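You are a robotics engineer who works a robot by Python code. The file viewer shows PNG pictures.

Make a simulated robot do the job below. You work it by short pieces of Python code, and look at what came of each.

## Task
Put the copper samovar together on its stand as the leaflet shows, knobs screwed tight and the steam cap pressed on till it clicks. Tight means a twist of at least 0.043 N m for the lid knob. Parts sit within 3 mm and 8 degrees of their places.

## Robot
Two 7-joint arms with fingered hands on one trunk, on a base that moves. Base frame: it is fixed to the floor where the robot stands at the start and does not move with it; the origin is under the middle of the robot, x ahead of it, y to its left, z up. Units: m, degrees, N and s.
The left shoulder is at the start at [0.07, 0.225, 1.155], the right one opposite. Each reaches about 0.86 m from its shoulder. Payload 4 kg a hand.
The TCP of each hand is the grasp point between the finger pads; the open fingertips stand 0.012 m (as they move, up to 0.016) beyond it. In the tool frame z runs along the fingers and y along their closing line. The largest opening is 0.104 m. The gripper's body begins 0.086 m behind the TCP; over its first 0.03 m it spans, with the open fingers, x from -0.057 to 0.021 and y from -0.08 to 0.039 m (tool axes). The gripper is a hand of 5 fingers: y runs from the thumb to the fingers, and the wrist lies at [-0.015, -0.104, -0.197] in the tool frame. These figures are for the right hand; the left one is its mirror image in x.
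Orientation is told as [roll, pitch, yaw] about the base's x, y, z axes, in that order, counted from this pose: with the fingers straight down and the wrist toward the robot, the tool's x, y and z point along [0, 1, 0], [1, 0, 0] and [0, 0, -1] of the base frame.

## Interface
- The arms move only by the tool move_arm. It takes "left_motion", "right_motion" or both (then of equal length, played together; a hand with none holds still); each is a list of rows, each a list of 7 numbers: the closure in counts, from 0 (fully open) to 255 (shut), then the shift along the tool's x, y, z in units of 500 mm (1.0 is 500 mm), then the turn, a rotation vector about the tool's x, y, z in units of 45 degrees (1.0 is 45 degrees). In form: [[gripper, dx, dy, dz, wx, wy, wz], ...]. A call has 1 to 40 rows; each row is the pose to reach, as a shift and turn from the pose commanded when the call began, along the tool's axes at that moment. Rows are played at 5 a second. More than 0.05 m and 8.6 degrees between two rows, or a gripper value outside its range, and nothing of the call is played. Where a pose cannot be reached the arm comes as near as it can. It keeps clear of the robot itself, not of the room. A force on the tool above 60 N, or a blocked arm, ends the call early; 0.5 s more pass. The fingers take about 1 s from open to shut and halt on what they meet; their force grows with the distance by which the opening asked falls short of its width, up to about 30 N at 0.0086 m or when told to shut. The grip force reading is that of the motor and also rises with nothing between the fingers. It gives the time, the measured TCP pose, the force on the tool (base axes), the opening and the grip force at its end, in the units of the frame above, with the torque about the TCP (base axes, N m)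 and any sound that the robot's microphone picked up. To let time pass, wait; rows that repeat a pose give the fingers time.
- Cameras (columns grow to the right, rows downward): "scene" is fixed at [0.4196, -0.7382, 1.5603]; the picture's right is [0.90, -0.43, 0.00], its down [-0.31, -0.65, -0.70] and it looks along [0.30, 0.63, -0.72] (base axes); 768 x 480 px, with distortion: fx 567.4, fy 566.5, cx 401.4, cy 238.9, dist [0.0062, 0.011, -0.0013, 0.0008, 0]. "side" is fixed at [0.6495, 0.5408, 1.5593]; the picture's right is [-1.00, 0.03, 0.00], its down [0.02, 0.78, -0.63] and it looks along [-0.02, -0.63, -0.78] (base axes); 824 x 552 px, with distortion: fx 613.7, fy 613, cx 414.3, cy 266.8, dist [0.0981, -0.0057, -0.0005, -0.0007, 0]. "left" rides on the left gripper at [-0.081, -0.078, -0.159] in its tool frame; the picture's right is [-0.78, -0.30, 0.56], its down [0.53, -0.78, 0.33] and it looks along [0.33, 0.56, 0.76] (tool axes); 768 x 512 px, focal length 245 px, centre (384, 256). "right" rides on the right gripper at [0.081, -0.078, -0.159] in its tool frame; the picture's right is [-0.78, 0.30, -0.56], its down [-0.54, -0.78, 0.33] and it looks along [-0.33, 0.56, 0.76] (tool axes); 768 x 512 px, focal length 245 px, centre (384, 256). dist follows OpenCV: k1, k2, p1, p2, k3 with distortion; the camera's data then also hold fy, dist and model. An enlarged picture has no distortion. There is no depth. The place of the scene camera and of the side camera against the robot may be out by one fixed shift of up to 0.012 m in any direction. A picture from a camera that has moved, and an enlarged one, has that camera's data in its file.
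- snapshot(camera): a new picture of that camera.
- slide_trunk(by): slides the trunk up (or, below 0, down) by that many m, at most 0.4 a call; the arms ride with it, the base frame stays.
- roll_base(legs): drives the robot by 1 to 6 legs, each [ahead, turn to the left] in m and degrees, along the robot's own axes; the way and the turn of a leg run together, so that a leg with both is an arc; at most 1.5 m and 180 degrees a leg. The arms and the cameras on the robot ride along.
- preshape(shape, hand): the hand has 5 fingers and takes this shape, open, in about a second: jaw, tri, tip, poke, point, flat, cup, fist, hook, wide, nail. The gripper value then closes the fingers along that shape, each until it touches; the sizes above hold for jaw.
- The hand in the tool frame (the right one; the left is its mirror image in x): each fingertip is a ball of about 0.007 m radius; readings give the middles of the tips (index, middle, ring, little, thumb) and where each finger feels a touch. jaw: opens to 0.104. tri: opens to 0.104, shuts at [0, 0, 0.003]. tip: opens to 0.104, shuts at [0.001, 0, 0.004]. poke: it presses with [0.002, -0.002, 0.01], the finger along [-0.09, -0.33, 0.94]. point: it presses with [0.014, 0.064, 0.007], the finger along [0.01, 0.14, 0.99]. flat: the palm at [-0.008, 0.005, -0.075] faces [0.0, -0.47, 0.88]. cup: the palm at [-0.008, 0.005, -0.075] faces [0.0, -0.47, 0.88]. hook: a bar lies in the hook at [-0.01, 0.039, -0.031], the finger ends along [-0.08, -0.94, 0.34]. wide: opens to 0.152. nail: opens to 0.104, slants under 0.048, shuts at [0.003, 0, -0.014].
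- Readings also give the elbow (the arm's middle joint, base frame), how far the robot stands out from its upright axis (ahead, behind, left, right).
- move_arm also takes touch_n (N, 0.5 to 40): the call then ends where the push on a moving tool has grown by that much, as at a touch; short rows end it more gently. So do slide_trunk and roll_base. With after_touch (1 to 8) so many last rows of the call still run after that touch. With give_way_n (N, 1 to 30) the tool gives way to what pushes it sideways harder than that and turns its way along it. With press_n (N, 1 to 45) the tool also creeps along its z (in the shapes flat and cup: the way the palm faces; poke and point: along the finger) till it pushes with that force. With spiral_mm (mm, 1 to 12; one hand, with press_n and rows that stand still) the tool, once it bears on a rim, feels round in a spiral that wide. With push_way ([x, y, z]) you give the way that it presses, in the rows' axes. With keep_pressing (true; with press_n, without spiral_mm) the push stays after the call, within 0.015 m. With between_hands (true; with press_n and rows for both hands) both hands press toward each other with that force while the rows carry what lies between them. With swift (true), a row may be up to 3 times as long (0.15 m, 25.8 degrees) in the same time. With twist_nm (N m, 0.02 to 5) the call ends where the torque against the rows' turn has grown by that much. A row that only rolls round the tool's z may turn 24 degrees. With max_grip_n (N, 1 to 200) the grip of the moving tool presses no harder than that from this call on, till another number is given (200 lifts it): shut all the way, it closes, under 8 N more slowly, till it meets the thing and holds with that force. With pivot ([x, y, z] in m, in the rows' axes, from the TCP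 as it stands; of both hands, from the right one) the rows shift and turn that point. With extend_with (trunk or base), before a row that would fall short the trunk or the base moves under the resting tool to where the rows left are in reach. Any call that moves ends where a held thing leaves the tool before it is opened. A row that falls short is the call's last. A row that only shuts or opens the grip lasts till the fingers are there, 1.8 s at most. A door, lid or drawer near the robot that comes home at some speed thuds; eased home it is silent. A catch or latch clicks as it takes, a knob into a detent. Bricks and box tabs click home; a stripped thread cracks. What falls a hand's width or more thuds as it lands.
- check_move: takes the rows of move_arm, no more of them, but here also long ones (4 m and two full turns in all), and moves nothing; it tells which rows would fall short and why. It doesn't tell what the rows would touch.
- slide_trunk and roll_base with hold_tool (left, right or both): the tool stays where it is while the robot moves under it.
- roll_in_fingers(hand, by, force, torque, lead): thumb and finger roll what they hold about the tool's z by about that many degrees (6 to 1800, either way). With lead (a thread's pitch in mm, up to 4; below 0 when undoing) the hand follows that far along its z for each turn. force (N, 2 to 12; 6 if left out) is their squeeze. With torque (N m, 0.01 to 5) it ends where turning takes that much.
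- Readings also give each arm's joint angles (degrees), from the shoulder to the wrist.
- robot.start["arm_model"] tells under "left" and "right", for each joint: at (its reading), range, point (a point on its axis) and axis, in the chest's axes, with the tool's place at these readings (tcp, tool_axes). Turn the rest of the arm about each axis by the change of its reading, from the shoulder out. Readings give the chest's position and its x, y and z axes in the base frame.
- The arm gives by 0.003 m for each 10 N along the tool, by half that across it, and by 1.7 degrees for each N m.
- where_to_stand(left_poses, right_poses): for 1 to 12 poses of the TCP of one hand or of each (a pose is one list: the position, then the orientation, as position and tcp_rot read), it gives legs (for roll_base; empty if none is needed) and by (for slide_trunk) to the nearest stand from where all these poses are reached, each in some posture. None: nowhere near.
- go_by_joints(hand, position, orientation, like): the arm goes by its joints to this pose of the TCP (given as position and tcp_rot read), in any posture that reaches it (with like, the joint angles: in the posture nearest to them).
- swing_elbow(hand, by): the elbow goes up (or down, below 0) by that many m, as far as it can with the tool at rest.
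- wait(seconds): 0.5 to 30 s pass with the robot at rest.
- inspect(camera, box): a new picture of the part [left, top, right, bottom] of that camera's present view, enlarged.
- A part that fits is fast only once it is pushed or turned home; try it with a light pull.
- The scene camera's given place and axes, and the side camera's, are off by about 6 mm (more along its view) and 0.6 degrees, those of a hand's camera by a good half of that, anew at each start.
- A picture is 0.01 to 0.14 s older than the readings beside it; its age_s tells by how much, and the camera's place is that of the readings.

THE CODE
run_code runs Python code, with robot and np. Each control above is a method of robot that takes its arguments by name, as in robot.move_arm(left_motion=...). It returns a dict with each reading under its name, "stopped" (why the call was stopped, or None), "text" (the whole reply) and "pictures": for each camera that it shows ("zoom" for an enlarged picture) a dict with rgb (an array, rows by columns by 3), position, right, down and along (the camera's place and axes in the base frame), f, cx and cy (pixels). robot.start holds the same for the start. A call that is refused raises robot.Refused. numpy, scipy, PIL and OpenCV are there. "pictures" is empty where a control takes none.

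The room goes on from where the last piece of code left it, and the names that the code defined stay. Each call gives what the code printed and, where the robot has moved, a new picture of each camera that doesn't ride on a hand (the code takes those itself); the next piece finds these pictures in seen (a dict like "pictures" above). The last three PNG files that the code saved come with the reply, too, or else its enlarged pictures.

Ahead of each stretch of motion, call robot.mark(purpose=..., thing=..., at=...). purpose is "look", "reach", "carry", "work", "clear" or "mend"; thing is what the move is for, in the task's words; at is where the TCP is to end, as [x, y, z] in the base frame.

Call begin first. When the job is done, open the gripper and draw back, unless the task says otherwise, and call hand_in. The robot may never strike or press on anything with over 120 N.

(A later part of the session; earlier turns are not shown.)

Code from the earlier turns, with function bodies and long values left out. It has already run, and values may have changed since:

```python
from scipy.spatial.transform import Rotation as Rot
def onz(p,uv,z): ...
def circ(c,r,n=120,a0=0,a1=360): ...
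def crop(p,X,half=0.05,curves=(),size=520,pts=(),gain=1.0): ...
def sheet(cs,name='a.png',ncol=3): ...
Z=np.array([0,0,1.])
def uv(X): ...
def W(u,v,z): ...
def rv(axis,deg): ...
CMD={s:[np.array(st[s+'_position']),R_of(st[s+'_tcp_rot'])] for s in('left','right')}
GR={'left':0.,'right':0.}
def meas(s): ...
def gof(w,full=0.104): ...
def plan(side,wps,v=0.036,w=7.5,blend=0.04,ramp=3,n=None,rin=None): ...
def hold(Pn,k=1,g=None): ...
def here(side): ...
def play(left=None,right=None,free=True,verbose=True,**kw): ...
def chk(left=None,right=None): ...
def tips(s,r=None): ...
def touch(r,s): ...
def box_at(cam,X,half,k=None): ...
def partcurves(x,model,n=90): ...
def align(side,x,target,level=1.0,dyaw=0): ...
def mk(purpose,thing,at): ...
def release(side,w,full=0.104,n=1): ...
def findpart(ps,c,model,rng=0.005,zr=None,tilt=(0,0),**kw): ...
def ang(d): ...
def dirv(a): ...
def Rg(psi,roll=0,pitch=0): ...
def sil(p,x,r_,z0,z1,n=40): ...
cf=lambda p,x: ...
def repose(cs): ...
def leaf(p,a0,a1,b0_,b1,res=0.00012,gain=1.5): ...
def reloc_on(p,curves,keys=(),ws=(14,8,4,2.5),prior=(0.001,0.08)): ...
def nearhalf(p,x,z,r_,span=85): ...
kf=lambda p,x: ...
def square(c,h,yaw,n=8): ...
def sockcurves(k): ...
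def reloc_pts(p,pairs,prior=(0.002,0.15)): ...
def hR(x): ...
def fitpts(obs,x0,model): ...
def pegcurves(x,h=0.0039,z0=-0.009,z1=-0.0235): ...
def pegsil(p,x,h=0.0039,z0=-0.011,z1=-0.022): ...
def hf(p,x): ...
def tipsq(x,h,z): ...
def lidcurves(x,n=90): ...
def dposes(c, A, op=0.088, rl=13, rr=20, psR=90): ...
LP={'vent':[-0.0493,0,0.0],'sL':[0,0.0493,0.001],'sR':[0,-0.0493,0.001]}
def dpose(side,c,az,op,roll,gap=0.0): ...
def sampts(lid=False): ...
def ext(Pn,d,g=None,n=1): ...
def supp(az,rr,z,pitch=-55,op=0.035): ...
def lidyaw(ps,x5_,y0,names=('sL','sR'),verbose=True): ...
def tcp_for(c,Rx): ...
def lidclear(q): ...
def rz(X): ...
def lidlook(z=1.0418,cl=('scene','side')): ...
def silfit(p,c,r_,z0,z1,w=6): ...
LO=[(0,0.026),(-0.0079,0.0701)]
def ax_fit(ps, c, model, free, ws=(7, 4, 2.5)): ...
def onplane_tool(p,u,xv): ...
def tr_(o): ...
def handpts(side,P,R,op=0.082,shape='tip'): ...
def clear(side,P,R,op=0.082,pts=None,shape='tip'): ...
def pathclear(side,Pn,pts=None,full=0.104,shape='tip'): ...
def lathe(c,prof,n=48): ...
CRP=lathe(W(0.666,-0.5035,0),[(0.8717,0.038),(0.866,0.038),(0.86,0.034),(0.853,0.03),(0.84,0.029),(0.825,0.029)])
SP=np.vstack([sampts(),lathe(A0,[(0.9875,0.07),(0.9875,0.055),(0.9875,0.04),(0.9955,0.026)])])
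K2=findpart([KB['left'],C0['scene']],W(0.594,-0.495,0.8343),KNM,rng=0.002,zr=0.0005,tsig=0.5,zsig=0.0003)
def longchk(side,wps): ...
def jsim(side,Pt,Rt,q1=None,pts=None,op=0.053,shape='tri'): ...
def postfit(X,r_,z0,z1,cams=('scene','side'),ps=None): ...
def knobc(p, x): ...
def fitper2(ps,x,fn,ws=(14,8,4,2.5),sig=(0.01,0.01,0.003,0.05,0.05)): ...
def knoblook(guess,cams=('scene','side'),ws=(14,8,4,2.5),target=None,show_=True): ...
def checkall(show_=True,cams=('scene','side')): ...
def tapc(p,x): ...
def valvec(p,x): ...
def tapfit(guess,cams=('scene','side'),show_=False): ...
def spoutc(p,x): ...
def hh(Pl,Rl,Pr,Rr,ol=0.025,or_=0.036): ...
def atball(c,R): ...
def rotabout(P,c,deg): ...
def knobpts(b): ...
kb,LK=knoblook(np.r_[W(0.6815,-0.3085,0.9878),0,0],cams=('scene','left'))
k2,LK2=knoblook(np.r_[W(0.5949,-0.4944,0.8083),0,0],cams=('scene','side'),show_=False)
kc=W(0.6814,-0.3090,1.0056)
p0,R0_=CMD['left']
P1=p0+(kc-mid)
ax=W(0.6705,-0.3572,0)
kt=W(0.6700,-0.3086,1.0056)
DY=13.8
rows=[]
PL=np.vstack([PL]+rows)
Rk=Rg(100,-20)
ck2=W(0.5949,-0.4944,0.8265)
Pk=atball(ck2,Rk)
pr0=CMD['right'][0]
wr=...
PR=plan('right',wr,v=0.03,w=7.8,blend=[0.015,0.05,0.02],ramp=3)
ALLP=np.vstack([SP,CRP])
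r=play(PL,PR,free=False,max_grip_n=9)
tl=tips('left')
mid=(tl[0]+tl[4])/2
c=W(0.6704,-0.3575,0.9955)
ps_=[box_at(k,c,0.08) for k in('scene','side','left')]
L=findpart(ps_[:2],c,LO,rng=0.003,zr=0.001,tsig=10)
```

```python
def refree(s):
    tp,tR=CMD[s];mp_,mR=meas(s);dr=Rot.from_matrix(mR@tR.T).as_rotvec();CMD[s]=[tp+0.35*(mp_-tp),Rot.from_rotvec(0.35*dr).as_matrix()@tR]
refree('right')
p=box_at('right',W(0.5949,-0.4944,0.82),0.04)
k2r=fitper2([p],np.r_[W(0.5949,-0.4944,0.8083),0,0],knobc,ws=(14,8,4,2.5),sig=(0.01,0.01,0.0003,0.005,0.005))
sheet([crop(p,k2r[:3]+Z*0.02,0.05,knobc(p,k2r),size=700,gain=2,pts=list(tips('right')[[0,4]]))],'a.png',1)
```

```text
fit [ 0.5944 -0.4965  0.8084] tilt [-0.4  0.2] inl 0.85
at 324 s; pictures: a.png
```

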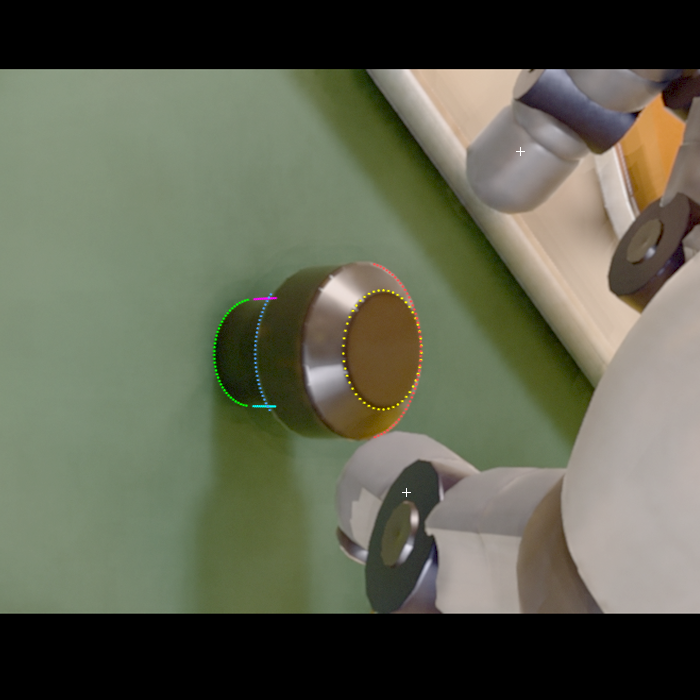

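```python
ck2=W(0.5948,-0.4950,0.8267);Pk=atball(ck2,Rk)
mk('reach','lid knob',Pk)
Pn=plan('right',[(Pk,Rk,None)],v=0.008,ramp=2,rin=1)
r=play(right=hold(hold(Pn,1),1,255),max_grip_n=9);touch(r,'right')
tr=tips('right');print(uv((tr[0]+tr[4])/2).round(4))
p=box_at('right',W(0.5949,-0.4944,0.82),0.04)
k2r=fitper2([p],np.r_[W(0.5944,-0.4965,0.8083),0,0],knobc,ws=(14,8,4,2.5),sig=(0.01,0.01,0.0003,0.005,0.005))
sheet([crop(p,k2r[:3]+Z*0.015,0.04,knobc(p,k2r),size=700,gain=2,pts=list(tr[[0,4]]))],'a.png',1)
```

```text
right meas-target mm(uvz) [ 0.  -1.   0.3] deg [ 0.3   0.05 -0.2 ]
t 326.5 stopped: None
  right uv [ 0.5936 -0.4962  0.8305] rot [-20.0, -0.3, 121.5] F [0.1, 0.2, 0.2] T [-0.02, 0.02, -0.01] open 0.0225 gf 9.1 q [68.6, 40.1, -108.6, 71.8, 137.5, -38.7, -120.7] elb [ 0.32 -0.7   1.2 ]
  >> ["right joints allow a turn about the tool's z of: [110.0, -170.0]"]
   right_mean force: [-0.16, -0.07, -0.07]
   right_fingertips: [[0.0015, 0.0151, 0.0031], [-0.0093, -0.003, -0.0526], [-0.024, -0.0067, -0.061], [-0.0356, -0.0077, -0.0665], [0.0001, -0.0191, 0.0029]]
   right_touch: [[-0.0005, 0.0115, 0.0046], -, -, -, [-0.0014, -0.0125, 0.0029]]
[ 0.5942 -0.4982  0.8274]
fit [ 0.5957 -0.4955  0.81  ] tilt [1.5 1. ] inl 0.89
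at 326 s; pictures: scene, side, a.png
```

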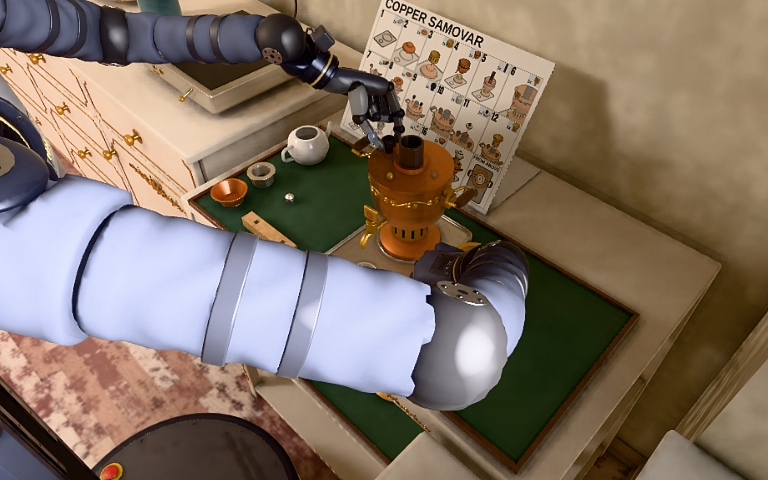

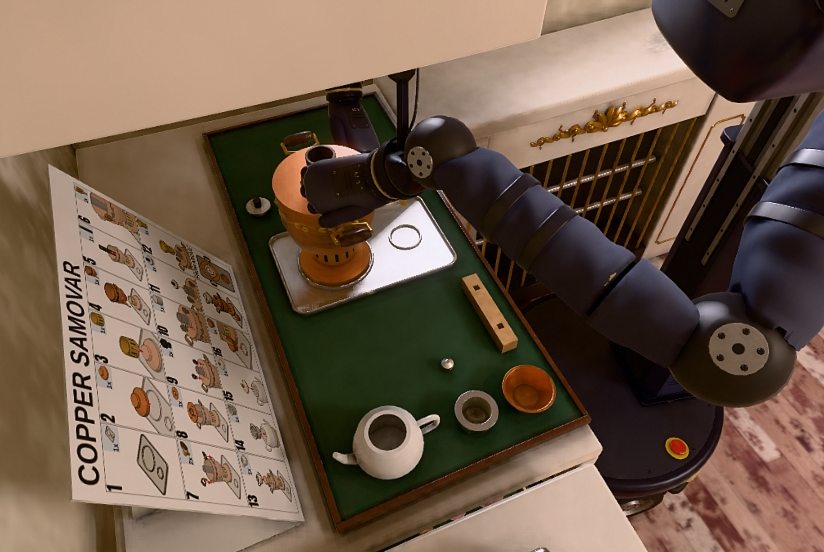

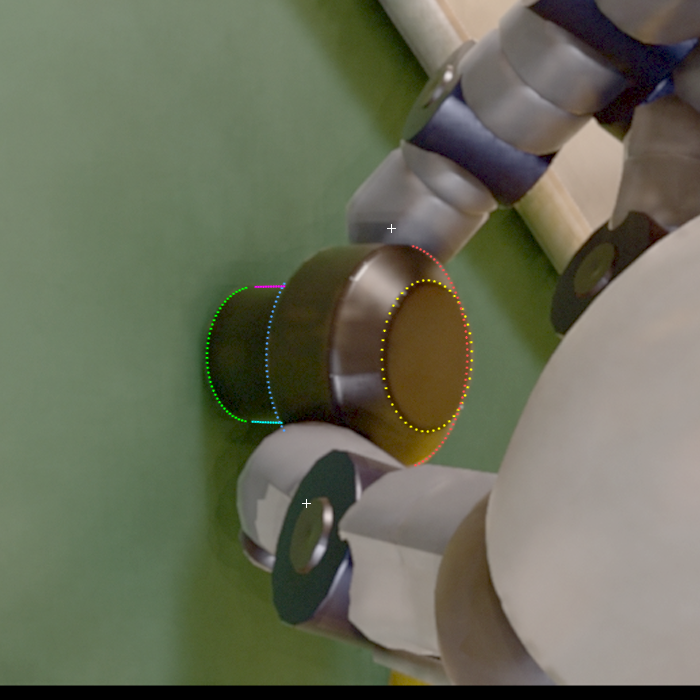

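```python
SR=L[:3]+hR(np.r_[L,np.radians(-0.4)])@np.array(LP['sR']);SR[2]=0.9966;print(uv(SR))
pm,Rm=meas('right');kin=Rm.T@(W(0.5953,-0.4960,0.8090)-pm);print(kin)
R1=Rg(22,-20);P1=SR+Z*0.008-R1@kin
p0=CMD['right'][0]
wr=[(p0+W(-0.004,0,0.05),None,None),(W(0.585,-0.475,1.03),Rg(62,-20),None),(P1+W(-0.012,-0.012,0.02),Rg(28,-20),None),(P1,R1,None)]
PR=plan('right',wr,v=0.028,w=7,blend=[0.025,0.05,0.015],ramp=3)
Rof=lambda s,q:CMD[s][1]@Rot.from_rotvec(q[3:6]).as_matrix()
print(len(PR),pathclear('right',PR,ALLP),[hh(*meas('left'),q[:3],Rof('right',q),0.02,0.023) for q in PR],sep='\n')
print([round(1000*np.linalg.norm(ALLP-(q[:3]+Rof('right',q)@kin),axis=1).min()) for q in PR])
chk(right=PR)
```

```text
[ 0.6694 -0.406   0.9966]
[ 0.0057 -0.0002  0.0208]
16
[16.1, 27.3, 26.4, 24.5, 19.3, 25.3, 44.5, 44.8, 47.9, 46.6, 42.0, 39.4, 29.3, 20.9, 13.1, 9.9]
[170, 165, 159, 153, 150, 148, 142, 138, 133, 124, 112, 103, 70, 43, 29, 23]
[44, 44, 40, 39, 52, 69, 59, 56, 53, 48, 43, 36, 35, 32, 23, 19]
check 16 rows: every row is in reach
right fingertips at the last pose, as now bent (base frame): [[0.783, -0.117, 1.022], [0.762, -0.123, 1.079], [0.767, -0.134, 1.091], [0.773, -0.141, 1.101], [0.758, -0.141, 1.023]]
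at 326 s; pictures: scene, side
```

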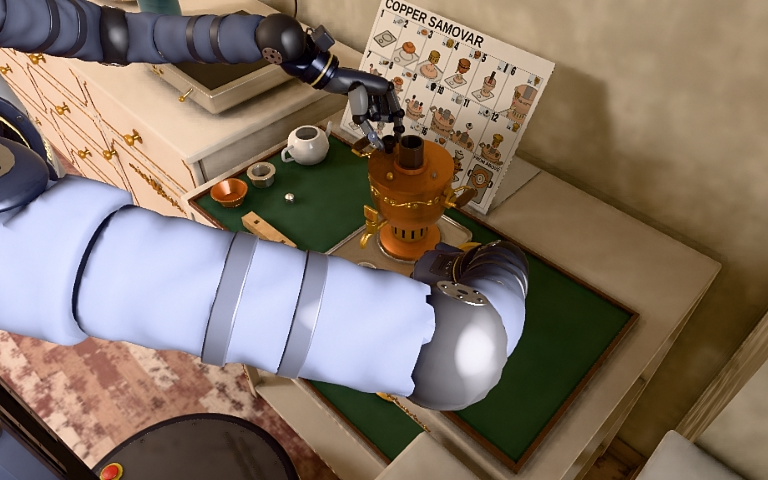

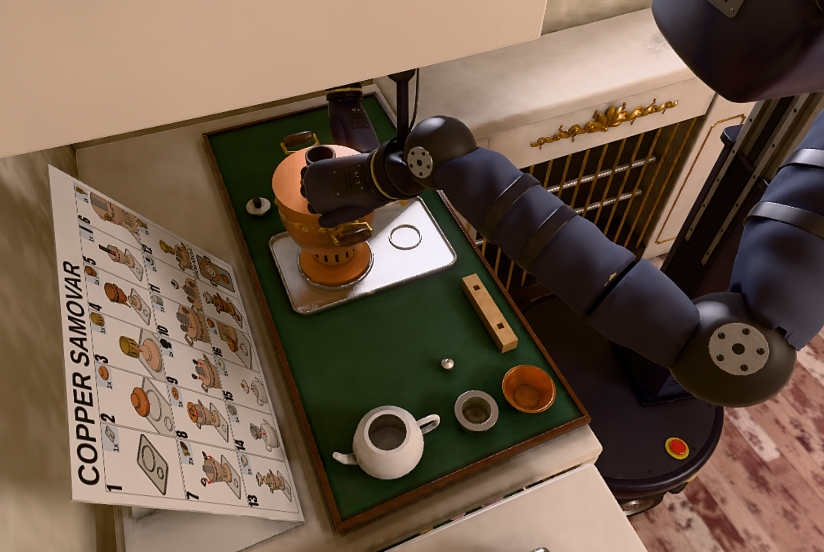

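```python
mk('carry','lid knob',P1)
r=play(right=PR);touch(r,'right');touch(r,'left')
pm,Rm=meas('right');g=np.r_[pm+Rm@kin,0,0]
kb2,LK=knoblook(g,cams=('scene','right'),target=SR,show_=False)
LK['left']=box_at('left',g[:3],0.03)
sheet([crop(p,kb2[:3]+Z*0.002,0.03,knobc(p,kb2)+[circ(SR,0.0025,20)],size=600,gain=2) for p in LK.values()],'a.png',3)
```

```text
right meas-target mm(uvz) [ 0.5 -0.4 -0.4] deg [ 0.09  0.04 -0.1 ]
t 330.2 stopped: None
  right uv [ 0.6694 -0.4047  1.0257] rot [-19.9, 0.0, 43.6] F [0.6, 0.1, 0.6] T [0.01, 0.01, -0.02] open 0.0223 gf 9.1 q [97.2, 25.4, -114.5, 100.2, 47.7, -56.4, 54.7] elb [ 0.4  -0.64  1.33]
  >> ["right joints allow a turn about the tool's z of: [100.0, -150.0]"]
   right_fingertips: [[0.0015, 0.0151, 0.0031], [-0.0077, -0.0029, -0.0576], [-0.0256, -0.0056, -0.0652], [-0.0369, -0.0059, -0.0699], [0.0013, -0.0181, 0.003]]
   right_touch: [[0.0006, 0.0117, 0.0047], -, -, -, [0.0001, -0.0122, 0.0022]]
   left_fingertips: [[-0.0008, 0.0171, 0.0038], [0.0084, -0.0042, -0.059], [0.0247, -0.0049, -0.0645], [0.0367, -0.0061, -0.0704], [-0.001, -0.0175, 0.0021]]
   left_touch: [[0.0002, 0.0118, 0.0038], -, -, -, [-0.0014, -0.0115, 0.0028]]
fit [ 0.6698 -0.4078  1.0047] tilt [ 1.7 -0.8] inl 0.79
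off to stud mm [ 0.3 -1.8  8.1]
at 330 s; pictures: scene, side, a.png
```

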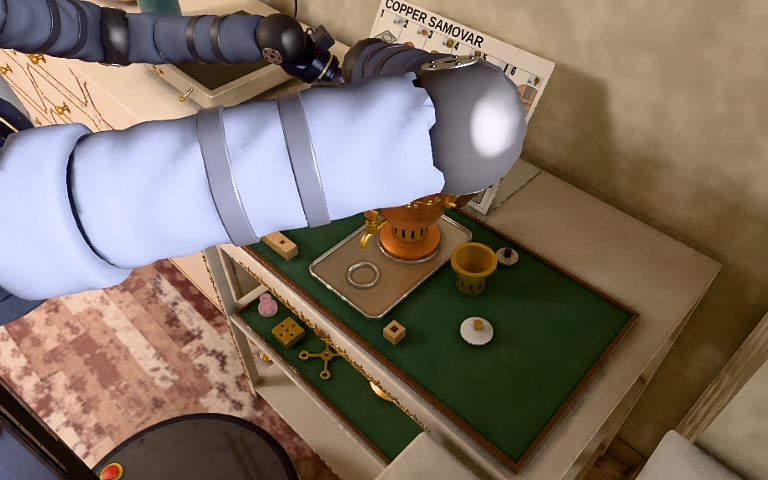

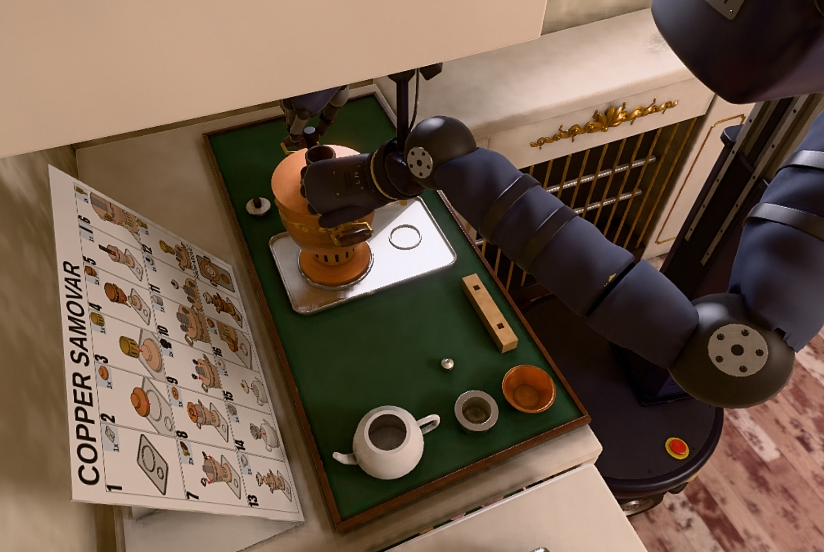

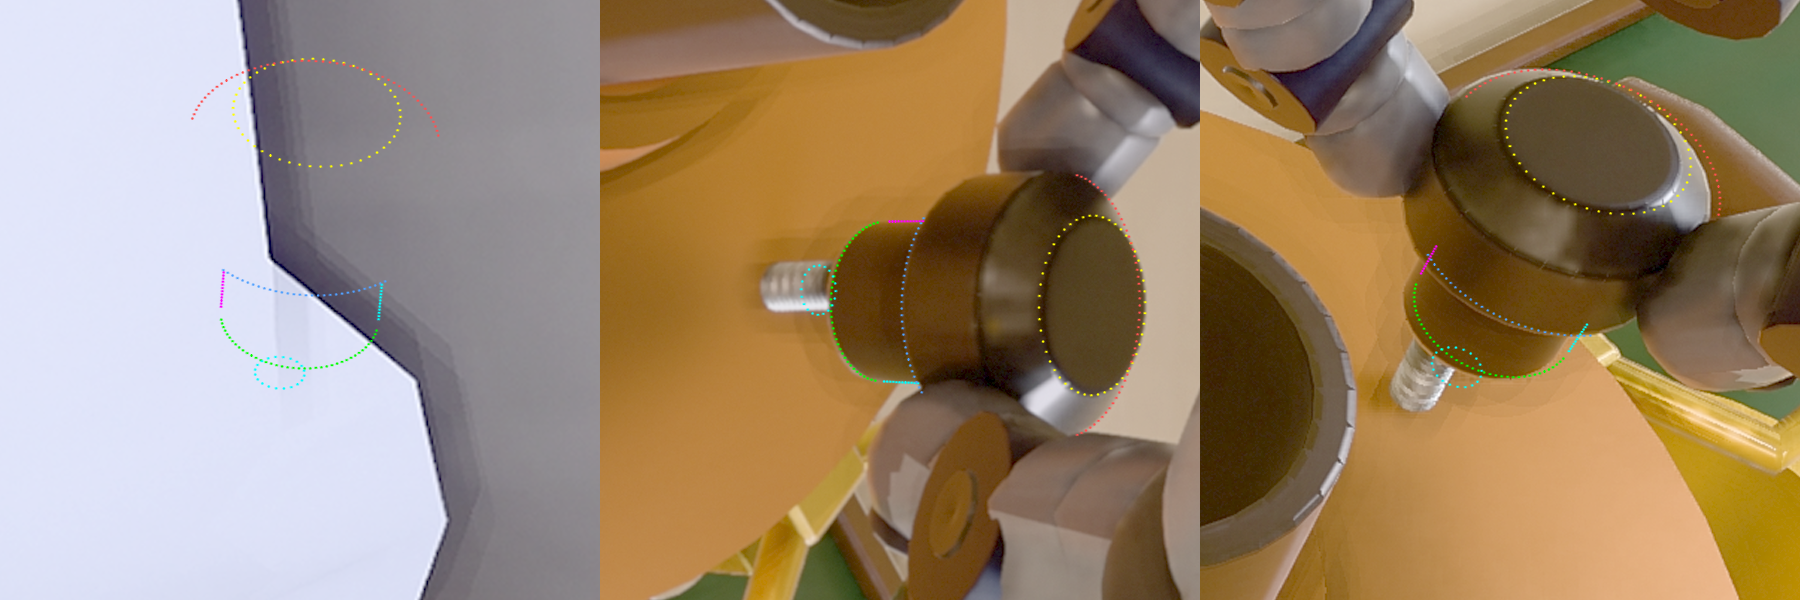

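```python
def studc(p,x):
    a=np.degrees(np.arctan2(p['position'][1]-x[1],p['position'][0]-x[0]))
    return sil(p,x,0.0025,0.0005,0.0055,14)+[circ(x[:3],0.0025,14,a-70,a+70)]
ps_=[LK['right'],LK['left']]
sb=fitper2(ps_,np.r_[SR[:2],0.9876,0,0],studc,ws=(12,8,4,2.5),sig=(0.01,0.01,0.005,0.0005,0.0005))
kb2=fitper2(ps_,kb2,knobc,ws=(10,6,4,2.5))
print('knob - stud',(uv(kb2[:3]-sb[:3])*1000).round(1))
for p in ps_:
    s1=fitper2([p],sb,studc,ws=(5,3,2.5),sig=(0.01,0.01,0.00005,0.0005,0.0005));k1=fitper2([p],kb2,knobc,ws=(5,3,2.5),sig=(0.01,0.01,0.00005,0.02,0.02));print((uv(k1[:3]-s1[:3])*1000).round(1))
sheet([crop(p,kb2[:3]+Z*0.002,0.028,knobc(p,kb2)+studc(p,sb),size=760,gain=2) for p in ps_],'a.png',2)
```

```text
fit [ 0.6697 -0.4055  0.9884] tilt [ 0. -0.] inl 0.78
fit [ 0.6708 -0.4084  1.0033] tilt [ 2.1 -0.2] inl 0.64
knob - stud [ 1.1 -2.9 14.9]
fit [ 0.6696 -0.4055  0.9884] tilt [ 0. -0.] inl 0.92
fit [ 0.671  -0.4087  1.0034] tilt [ 1.9 -0.8] inl 0.77
[ 1.4 -3.2 15. ]
fit [ 0.6698 -0.4058  0.9884] tilt [ 0. -0.] inl 0.65
fit [ 0.6706 -0.4076  1.0033] tilt [3.7 0.1] inl 0.78
[ 0.8 -1.7 15. ]
at 330 s; pictures: a.png
```

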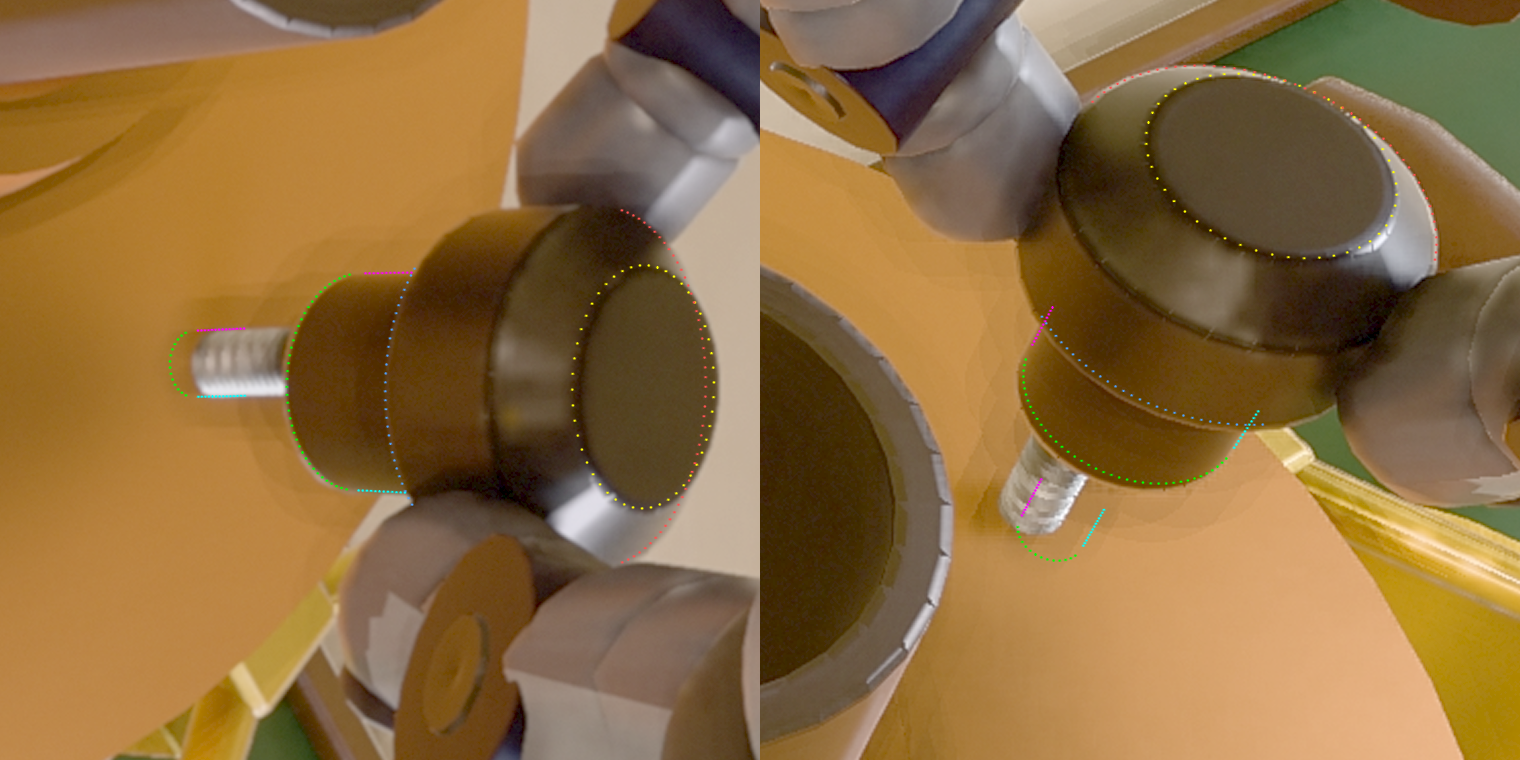

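```python
cs=[crop(p,kb2[:3]+Z*0.002,0.028,size=760,gain=2) for p in ps_]
kfit=kb2.copy();out=[];A_=[];b_=[]
for c_,p,px in zip(cs,ps_,[(213,363),(276,503)]):
    X=onz(c_,np.array(px,float),0.9876)
    s1=fitper2([p],np.r_[X,0,0],studc,ws=(4,3,2.5),sig=(0.01,0.01,0.00005,0.0005,0.0005))
    k1=fitper2([p],np.r_[kb2[:2],1.0046,kb2[3:]],knobc,ws=(12,8,5,3,2.5),sig=(0.01,0.01,0.00002,0.03,0.03))
    az=ang(s1[:3]-p['position']);n=dirv(az+90)
    print('az',round(az),'elev',round(np.degrees(np.arctan2(p['position'][2]-0.99,np.linalg.norm((p['position']-s1[:3])[:2])))),'off',(uv(k1[:3]-s1[:3])*1000).round(1),'lateral',round(1000*n@(k1[:3]-s1[:3]),2))
    A_.append(uv(n)[:2]);b_.append(n@(k1[:3]-s1[:3]))
    out.append(crop(p,kb2[:3]+Z*0.002,0.028,knobc(p,k1)+studc(p,s1),size=620,gain=2))
print('from laterals',(np.linalg.solve(np.array(A_),b_)*1000).round(1))
p=box_at('side',kb2[:3],0.03);out.append(crop(p,kb2[:3]+Z*0.002,0.028,knobc(p,k1)+[circ(SR,0.0025,20)],size=620,gain=2.2))
sheet(out,'a.png',3)
```

```text
fit [ 0.6721 -0.4074  0.9876] tilt [-0.  0.] inl 1.0
fit [ 0.6699 -0.4079  1.0046] tilt [ 1.7 -0.8] inl 0.85
az -36 elev 46 off [-2.2 -0.5 17. ] lateral -1.73
fit [ 0.6725 -0.4064  0.9876] tilt [-0.  0.] inl 0.98
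fit [ 0.6702 -0.4069  1.0046] tilt [ 2.1 -0.7] inl 0.95
az -62 elev 51 off [-2.3 -0.5 17. ] lateral -2.27
from laterals [-2.3 -0.4]
at 330 s; pictures: a.png
```

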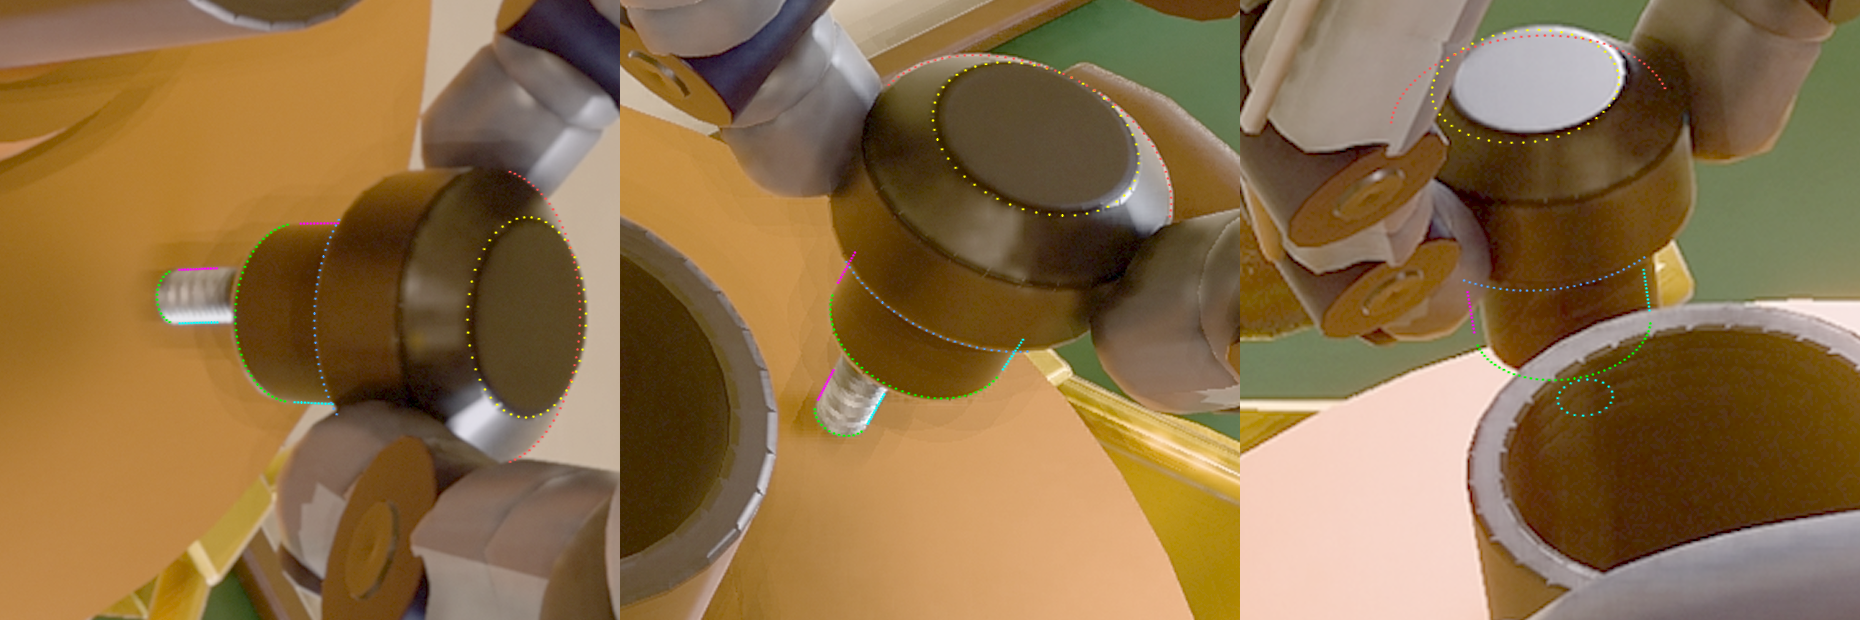

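```python
def knobstud(kz,kg,sg,show_=True):
    out=[];res=[]
    for i,c in enumerate(('right','left')):
        p=box_at(c,kg[i][:3],0.03)
        s1=fitper2([p],sg[i],studc,ws=(6,4,2.5),sig=(0.01,0.01,0.00005,0.0005,0.0005))
        k1=fitper2([p],np.r_[kg[i][:2],kz,kg[i][3:]],knobc,ws=(12,8,5,3,2.5),sig=(0.01,0.01,0.00002,0.03,0.03))
        print(c,'off',(uv(k1[:3]-s1[:3])*1000).round(1));res.append((k1,s1))
        out.append(crop(p,k1[:3]+Z*0.004,0.026,knobc(p,k1)+studc(p,s1),size=700,gain=2))
    if show_: sheet(out,'a.png',2)
    return res
xk=np.r_[W(0.6700,-0.4074,1.0046),W(np.radians(1.9),np.radians(-0.75),0)[:2]]
tgt=W(0.6723,-0.4070,0.9996)
P,R=align('right',xk,tgt,level=0.85)
mk('carry','lid knob',P-Z*0.009)
r=play(right=plan('right',[(P,R,None)],n=3,ramp=1))
kg=[np.r_[tgt,0,0]]*2;sg=[np.r_[W(0.6721,-0.4074,0.9876),0,0],np.r_[W(0.6725,-0.4064,0.9876),0,0]]
res=knobstud(1.0046+meas('right')[0][2]-1.0257-(P[2]-CMD['right'][0][2])*0,kg,sg)
```

```text
right meas-target mm(uvz) [ 0.6  0.3 -0.5] deg [ 0.19 -0.13  0.15]
t 331.2 stopped: None
  right uv [ 0.6723 -0.4031  1.0204] rot [-21.1, 1.0, 43.8] F [-0.2, -0.5, 1.3] T [-0.01, 0.0, 0.01] open 0.0223 gf 9.0 q [96.7, 23.9, -114.8, 98.8, 47.8, -57.1, 54.1] elb [ 0.4  -0.63  1.33]
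  >> ["right joints allow a turn about the tool's z of: [80.0, -140.0]"]
fit [ 0.6722 -0.4078  0.9876] tilt [-0.  0.] inl 0.74
fit [ 0.6704 -0.4053  0.9993] tilt [ 0.6 -0.6] inl 0.84
right off [-1.9  2.5 11.7]
fit [ 0.6727 -0.4068  0.9876] tilt [ 0. -0.] inl 0.89
fit [ 0.6725 -0.4051  0.9993] tilt [ 0.9 -0.4] inl 0.91
left off [-0.2  1.6 11.7]
at 331 s; pictures: scene, side, a.png
```

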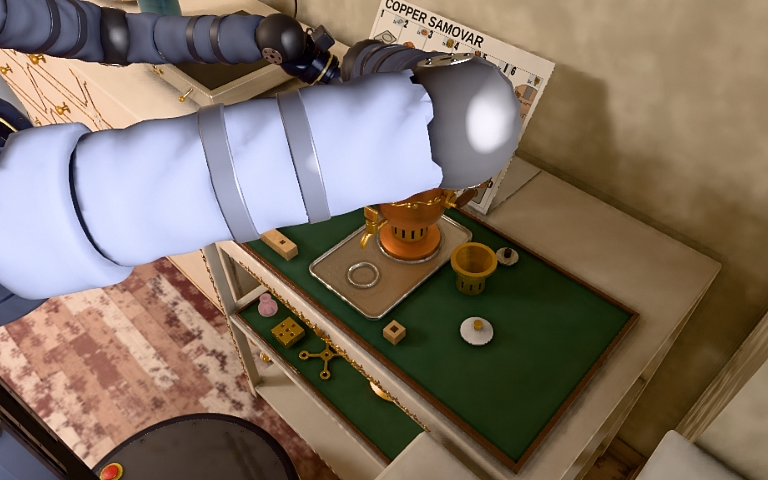

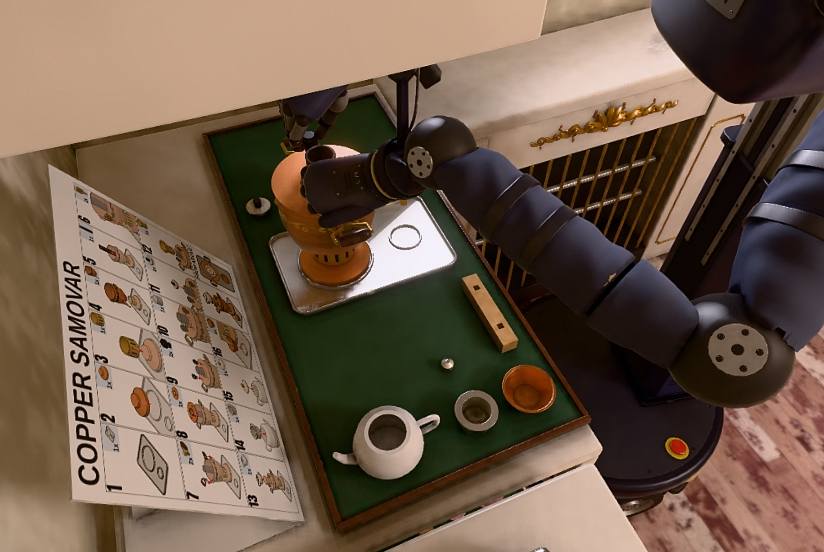

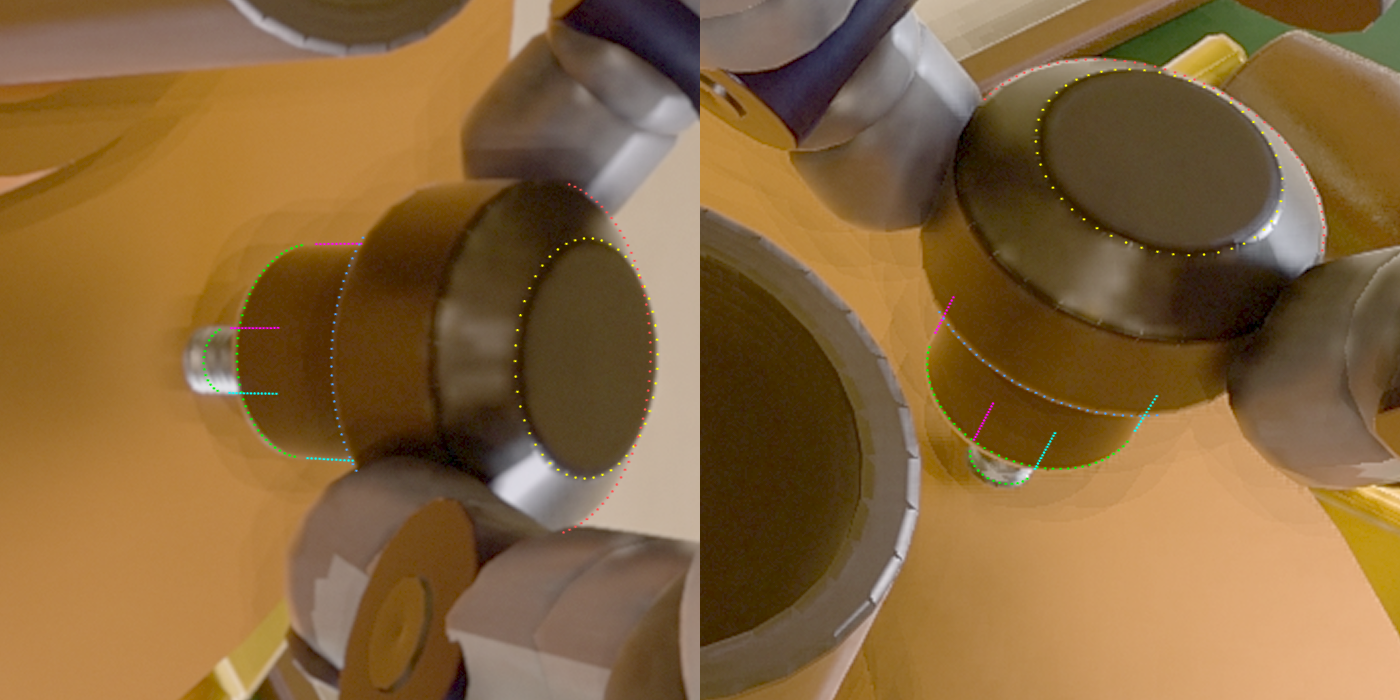

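```python
p0=CMD['right'][0];z0=meas('right')[0][2]
Pn=ext(here('right'),W(-0.0001,-0.0013,-0.0006),n=1);Pn=ext(Pn,W(0,0,-0.0115),n=8)[1:]
mk('carry','lid knob',p0+W(0,-0.0013,-0.009))
r=play(right=Pn,touch_n=2);touch(r,'right')
print('down mm',round((z0-meas('right')[0][2])*1000,1))
kz=0.9993-(z0-meas('right')[0][2])
ps_=[box_at(c,W(0.672,-0.4065,1.0),0.03) for c in('right','left','side')]
k1=fitper2(ps_[1:2],np.r_[W(0.6725,-0.4064,kz),0,0],knobc,ws=(12,8,5,3,2.5),sig=(0.01,0.01,0.00002,0.03,0.03))
sheet([crop(p,k1[:3]+Z*0.008,0.028,knobc(p,k1),size=620,gain=2) for p in ps_],'a.png',3)
```

```text
right meas-target mm(uvz) [ 0.7 -0.2  2. ] deg [ 0.12 -0.09  0.09]
t 333.6 stopped: stopped in row 9 (right hand): the force on the tool changed by as much as was asked; the commanded pose now lies on the row's line, as far along as the tool got
  right uv [ 0.6725 -0.4048  1.0106] rot [-21.1, 1.0, 43.8] F [0.2, 0.0, 1.1] T [0.01, -0.02, 0.01] open 0.0225 gf 9.0 q [95.6, 23.8, -114.9, 98.4, 46.6, -56.8, 54.5] elb [ 0.4  -0.63  1.33]
  >> ["right joints allow a turn about the tool's z of: [80.0, -140.0]", "stopped in row 9 (right hand): the force on the tool changed by as much as was asked; the commanded pose now lies on the row's line, as far along as the tool got"]
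   right_fingertips: [[0.0015, 0.0151, 0.0031], [-0.0077, -0.0029, -0.0576], [-0.0256, -0.0056, -0.0652], [-0.0369, -0.0059, -0.0699], [0.0013, -0.0181, 0.003]]
   right_touch: [[-0.0002, 0.0122, 0.0035], -, -, -, [0.0001, -0.0134, 0.0028]]
down mm 9.8
fit [ 0.673  -0.4067  0.9895] tilt [1.1 0.6] inl 0.82
at 334 s; pictures: scene, side, a.png
```

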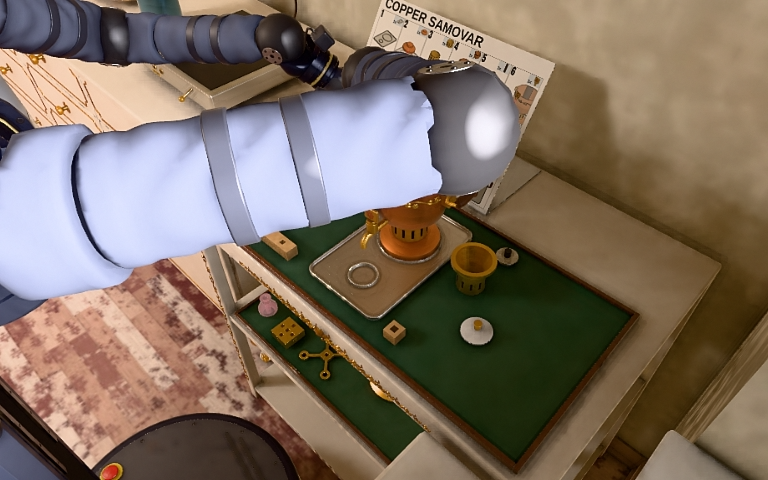

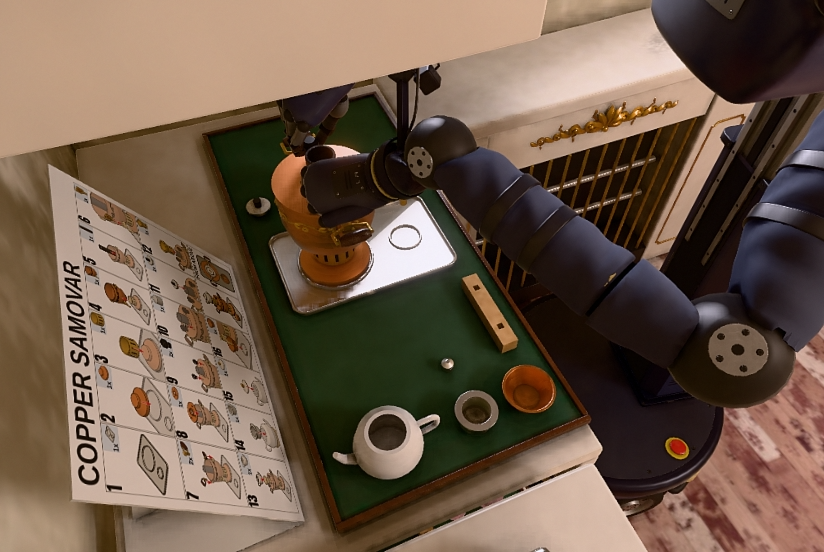

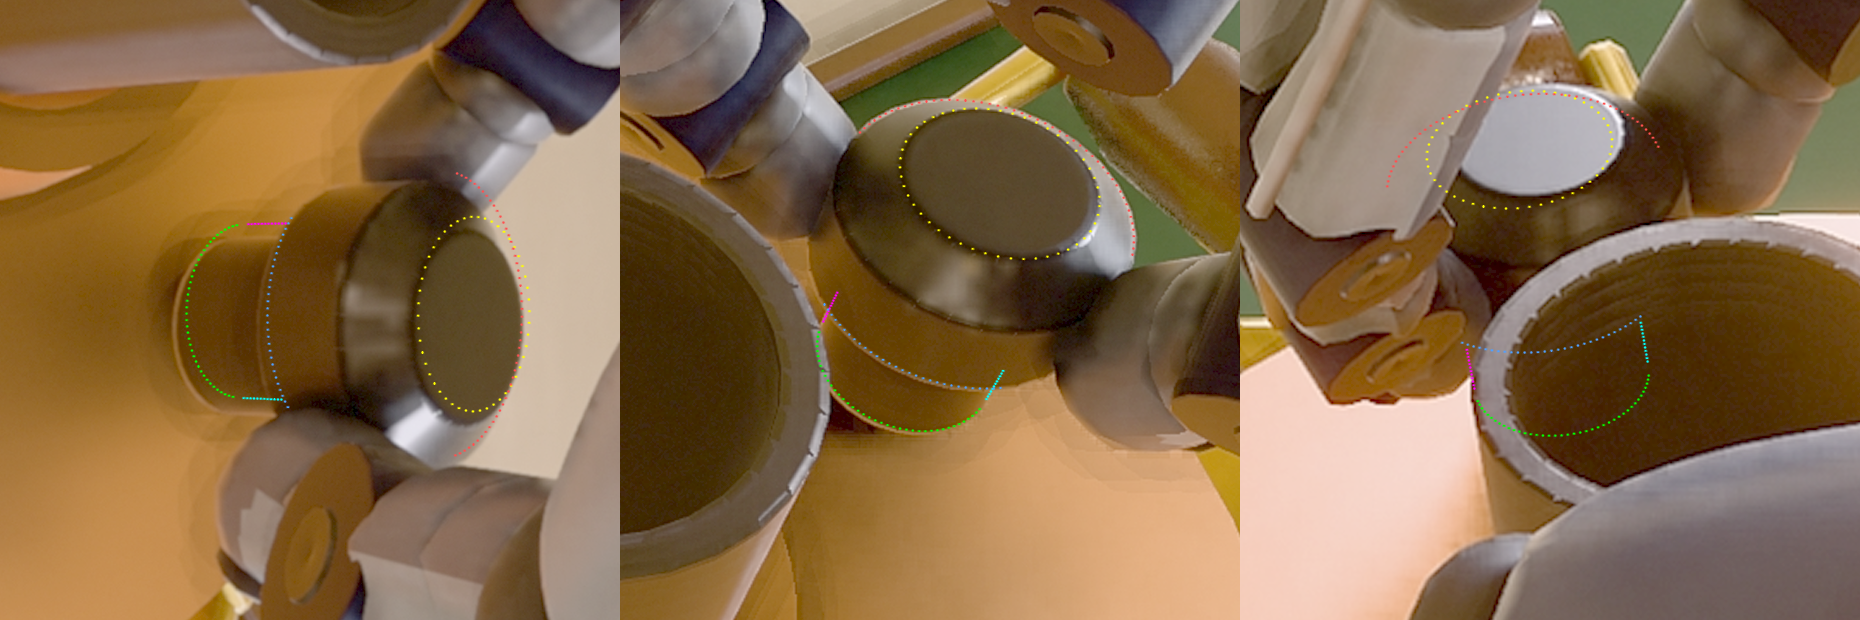

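```python
R2=Rg(24,0);KR=W(0.6722,-0.4074,1.0078);P2=KR-R2@np.array([0,-0.0007,0.0035])
mk('reach','lid knob',P2)
Pn=np.vstack([release('right',0.034,n=2)]);g34=gof(0.034)
GRs=GR['right'];GR['right']=g34;Pm=plan('right',[(P2,R2,None)],n=5,ramp=1);GR['right']=GRs
Pn=np.vstack([Pn,Pm]);print(pathclear('right',Pn,SP),[hh(*meas('left'),q[:3],Rof('right',q),0.02,0.034) for q in Pn])
r=play(right=Pn);touch(r,'right')
tr=tips('right');midr=(tr[0]+tr[4])/2;print('mid',uv(midr).round(4))
ps_=[box_at(c,W(0.672,-0.4065,1.0),0.03) for c in('right','left','side','scene')]
ks=[fitper2([p],np.r_[W(0.6722,-0.4074,0.9902),0,0],knobc,ws=(12,8,5,3,2.5),sig=(0.01,0.01,0.00002,0.01,0.01)) for p in ps_]
sheet([crop(p,k[:3]+Z*0.012,0.035,knobc(p,k),size=620,gain=2,pts=list(tr[[0,4]])) for p,k in zip(ps_,ks)],'a.png',2)
```

```text
[7.5, 7.5, 8.8, 11.3, 13.4, 13.6, 13.8] [28, 28, 27, 29, 35, 44, 50]
right meas-target mm(uvz) [-0.1  1.4 -0.6] deg [-0.26  0.1  -0.1 ]
t 336.3 stopped: None
  right uv [ 0.6728 -0.4057  1.0107] rot [-0.2, 0.2, 45.6] F [-0.3, 0.3, 0.4] T [0.0, -0.01, 0.01] open 0.0347 gf 0.0 q [92.7, 32.3, -110.2, 93.3, 67.6, -39.5, 39.0] elb [ 0.37 -0.67  1.31]
  >> ["right joints allow a turn about the tool's z of: [160.0, -110.0]"]
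   right_fingertips: [[0.0007, 0.0244, 0.0037], [-0.0076, -0.0039, -0.0483], [-0.0246, -0.0072, -0.0554], [-0.0362, -0.0083, -0.0625], [0.0002, -0.0248, 0.003]]
mid [ 0.6724 -0.4054  1.0073]
fit [ 0.6712 -0.4071  0.9902] tilt [0.7 1.6] inl 0.94
fit [ 0.6728 -0.4061  0.9902] tilt [0.7 0.4] inl 0.92
fit [ 0.672  -0.4063  0.9902] tilt [ 2.3 -0.7] inl 0.7
fit [ 0.6735 -0.4072  0.9902] tilt [2.1 0.8] inl 0.68
at 336 s; pictures: scene, side, a.png
```

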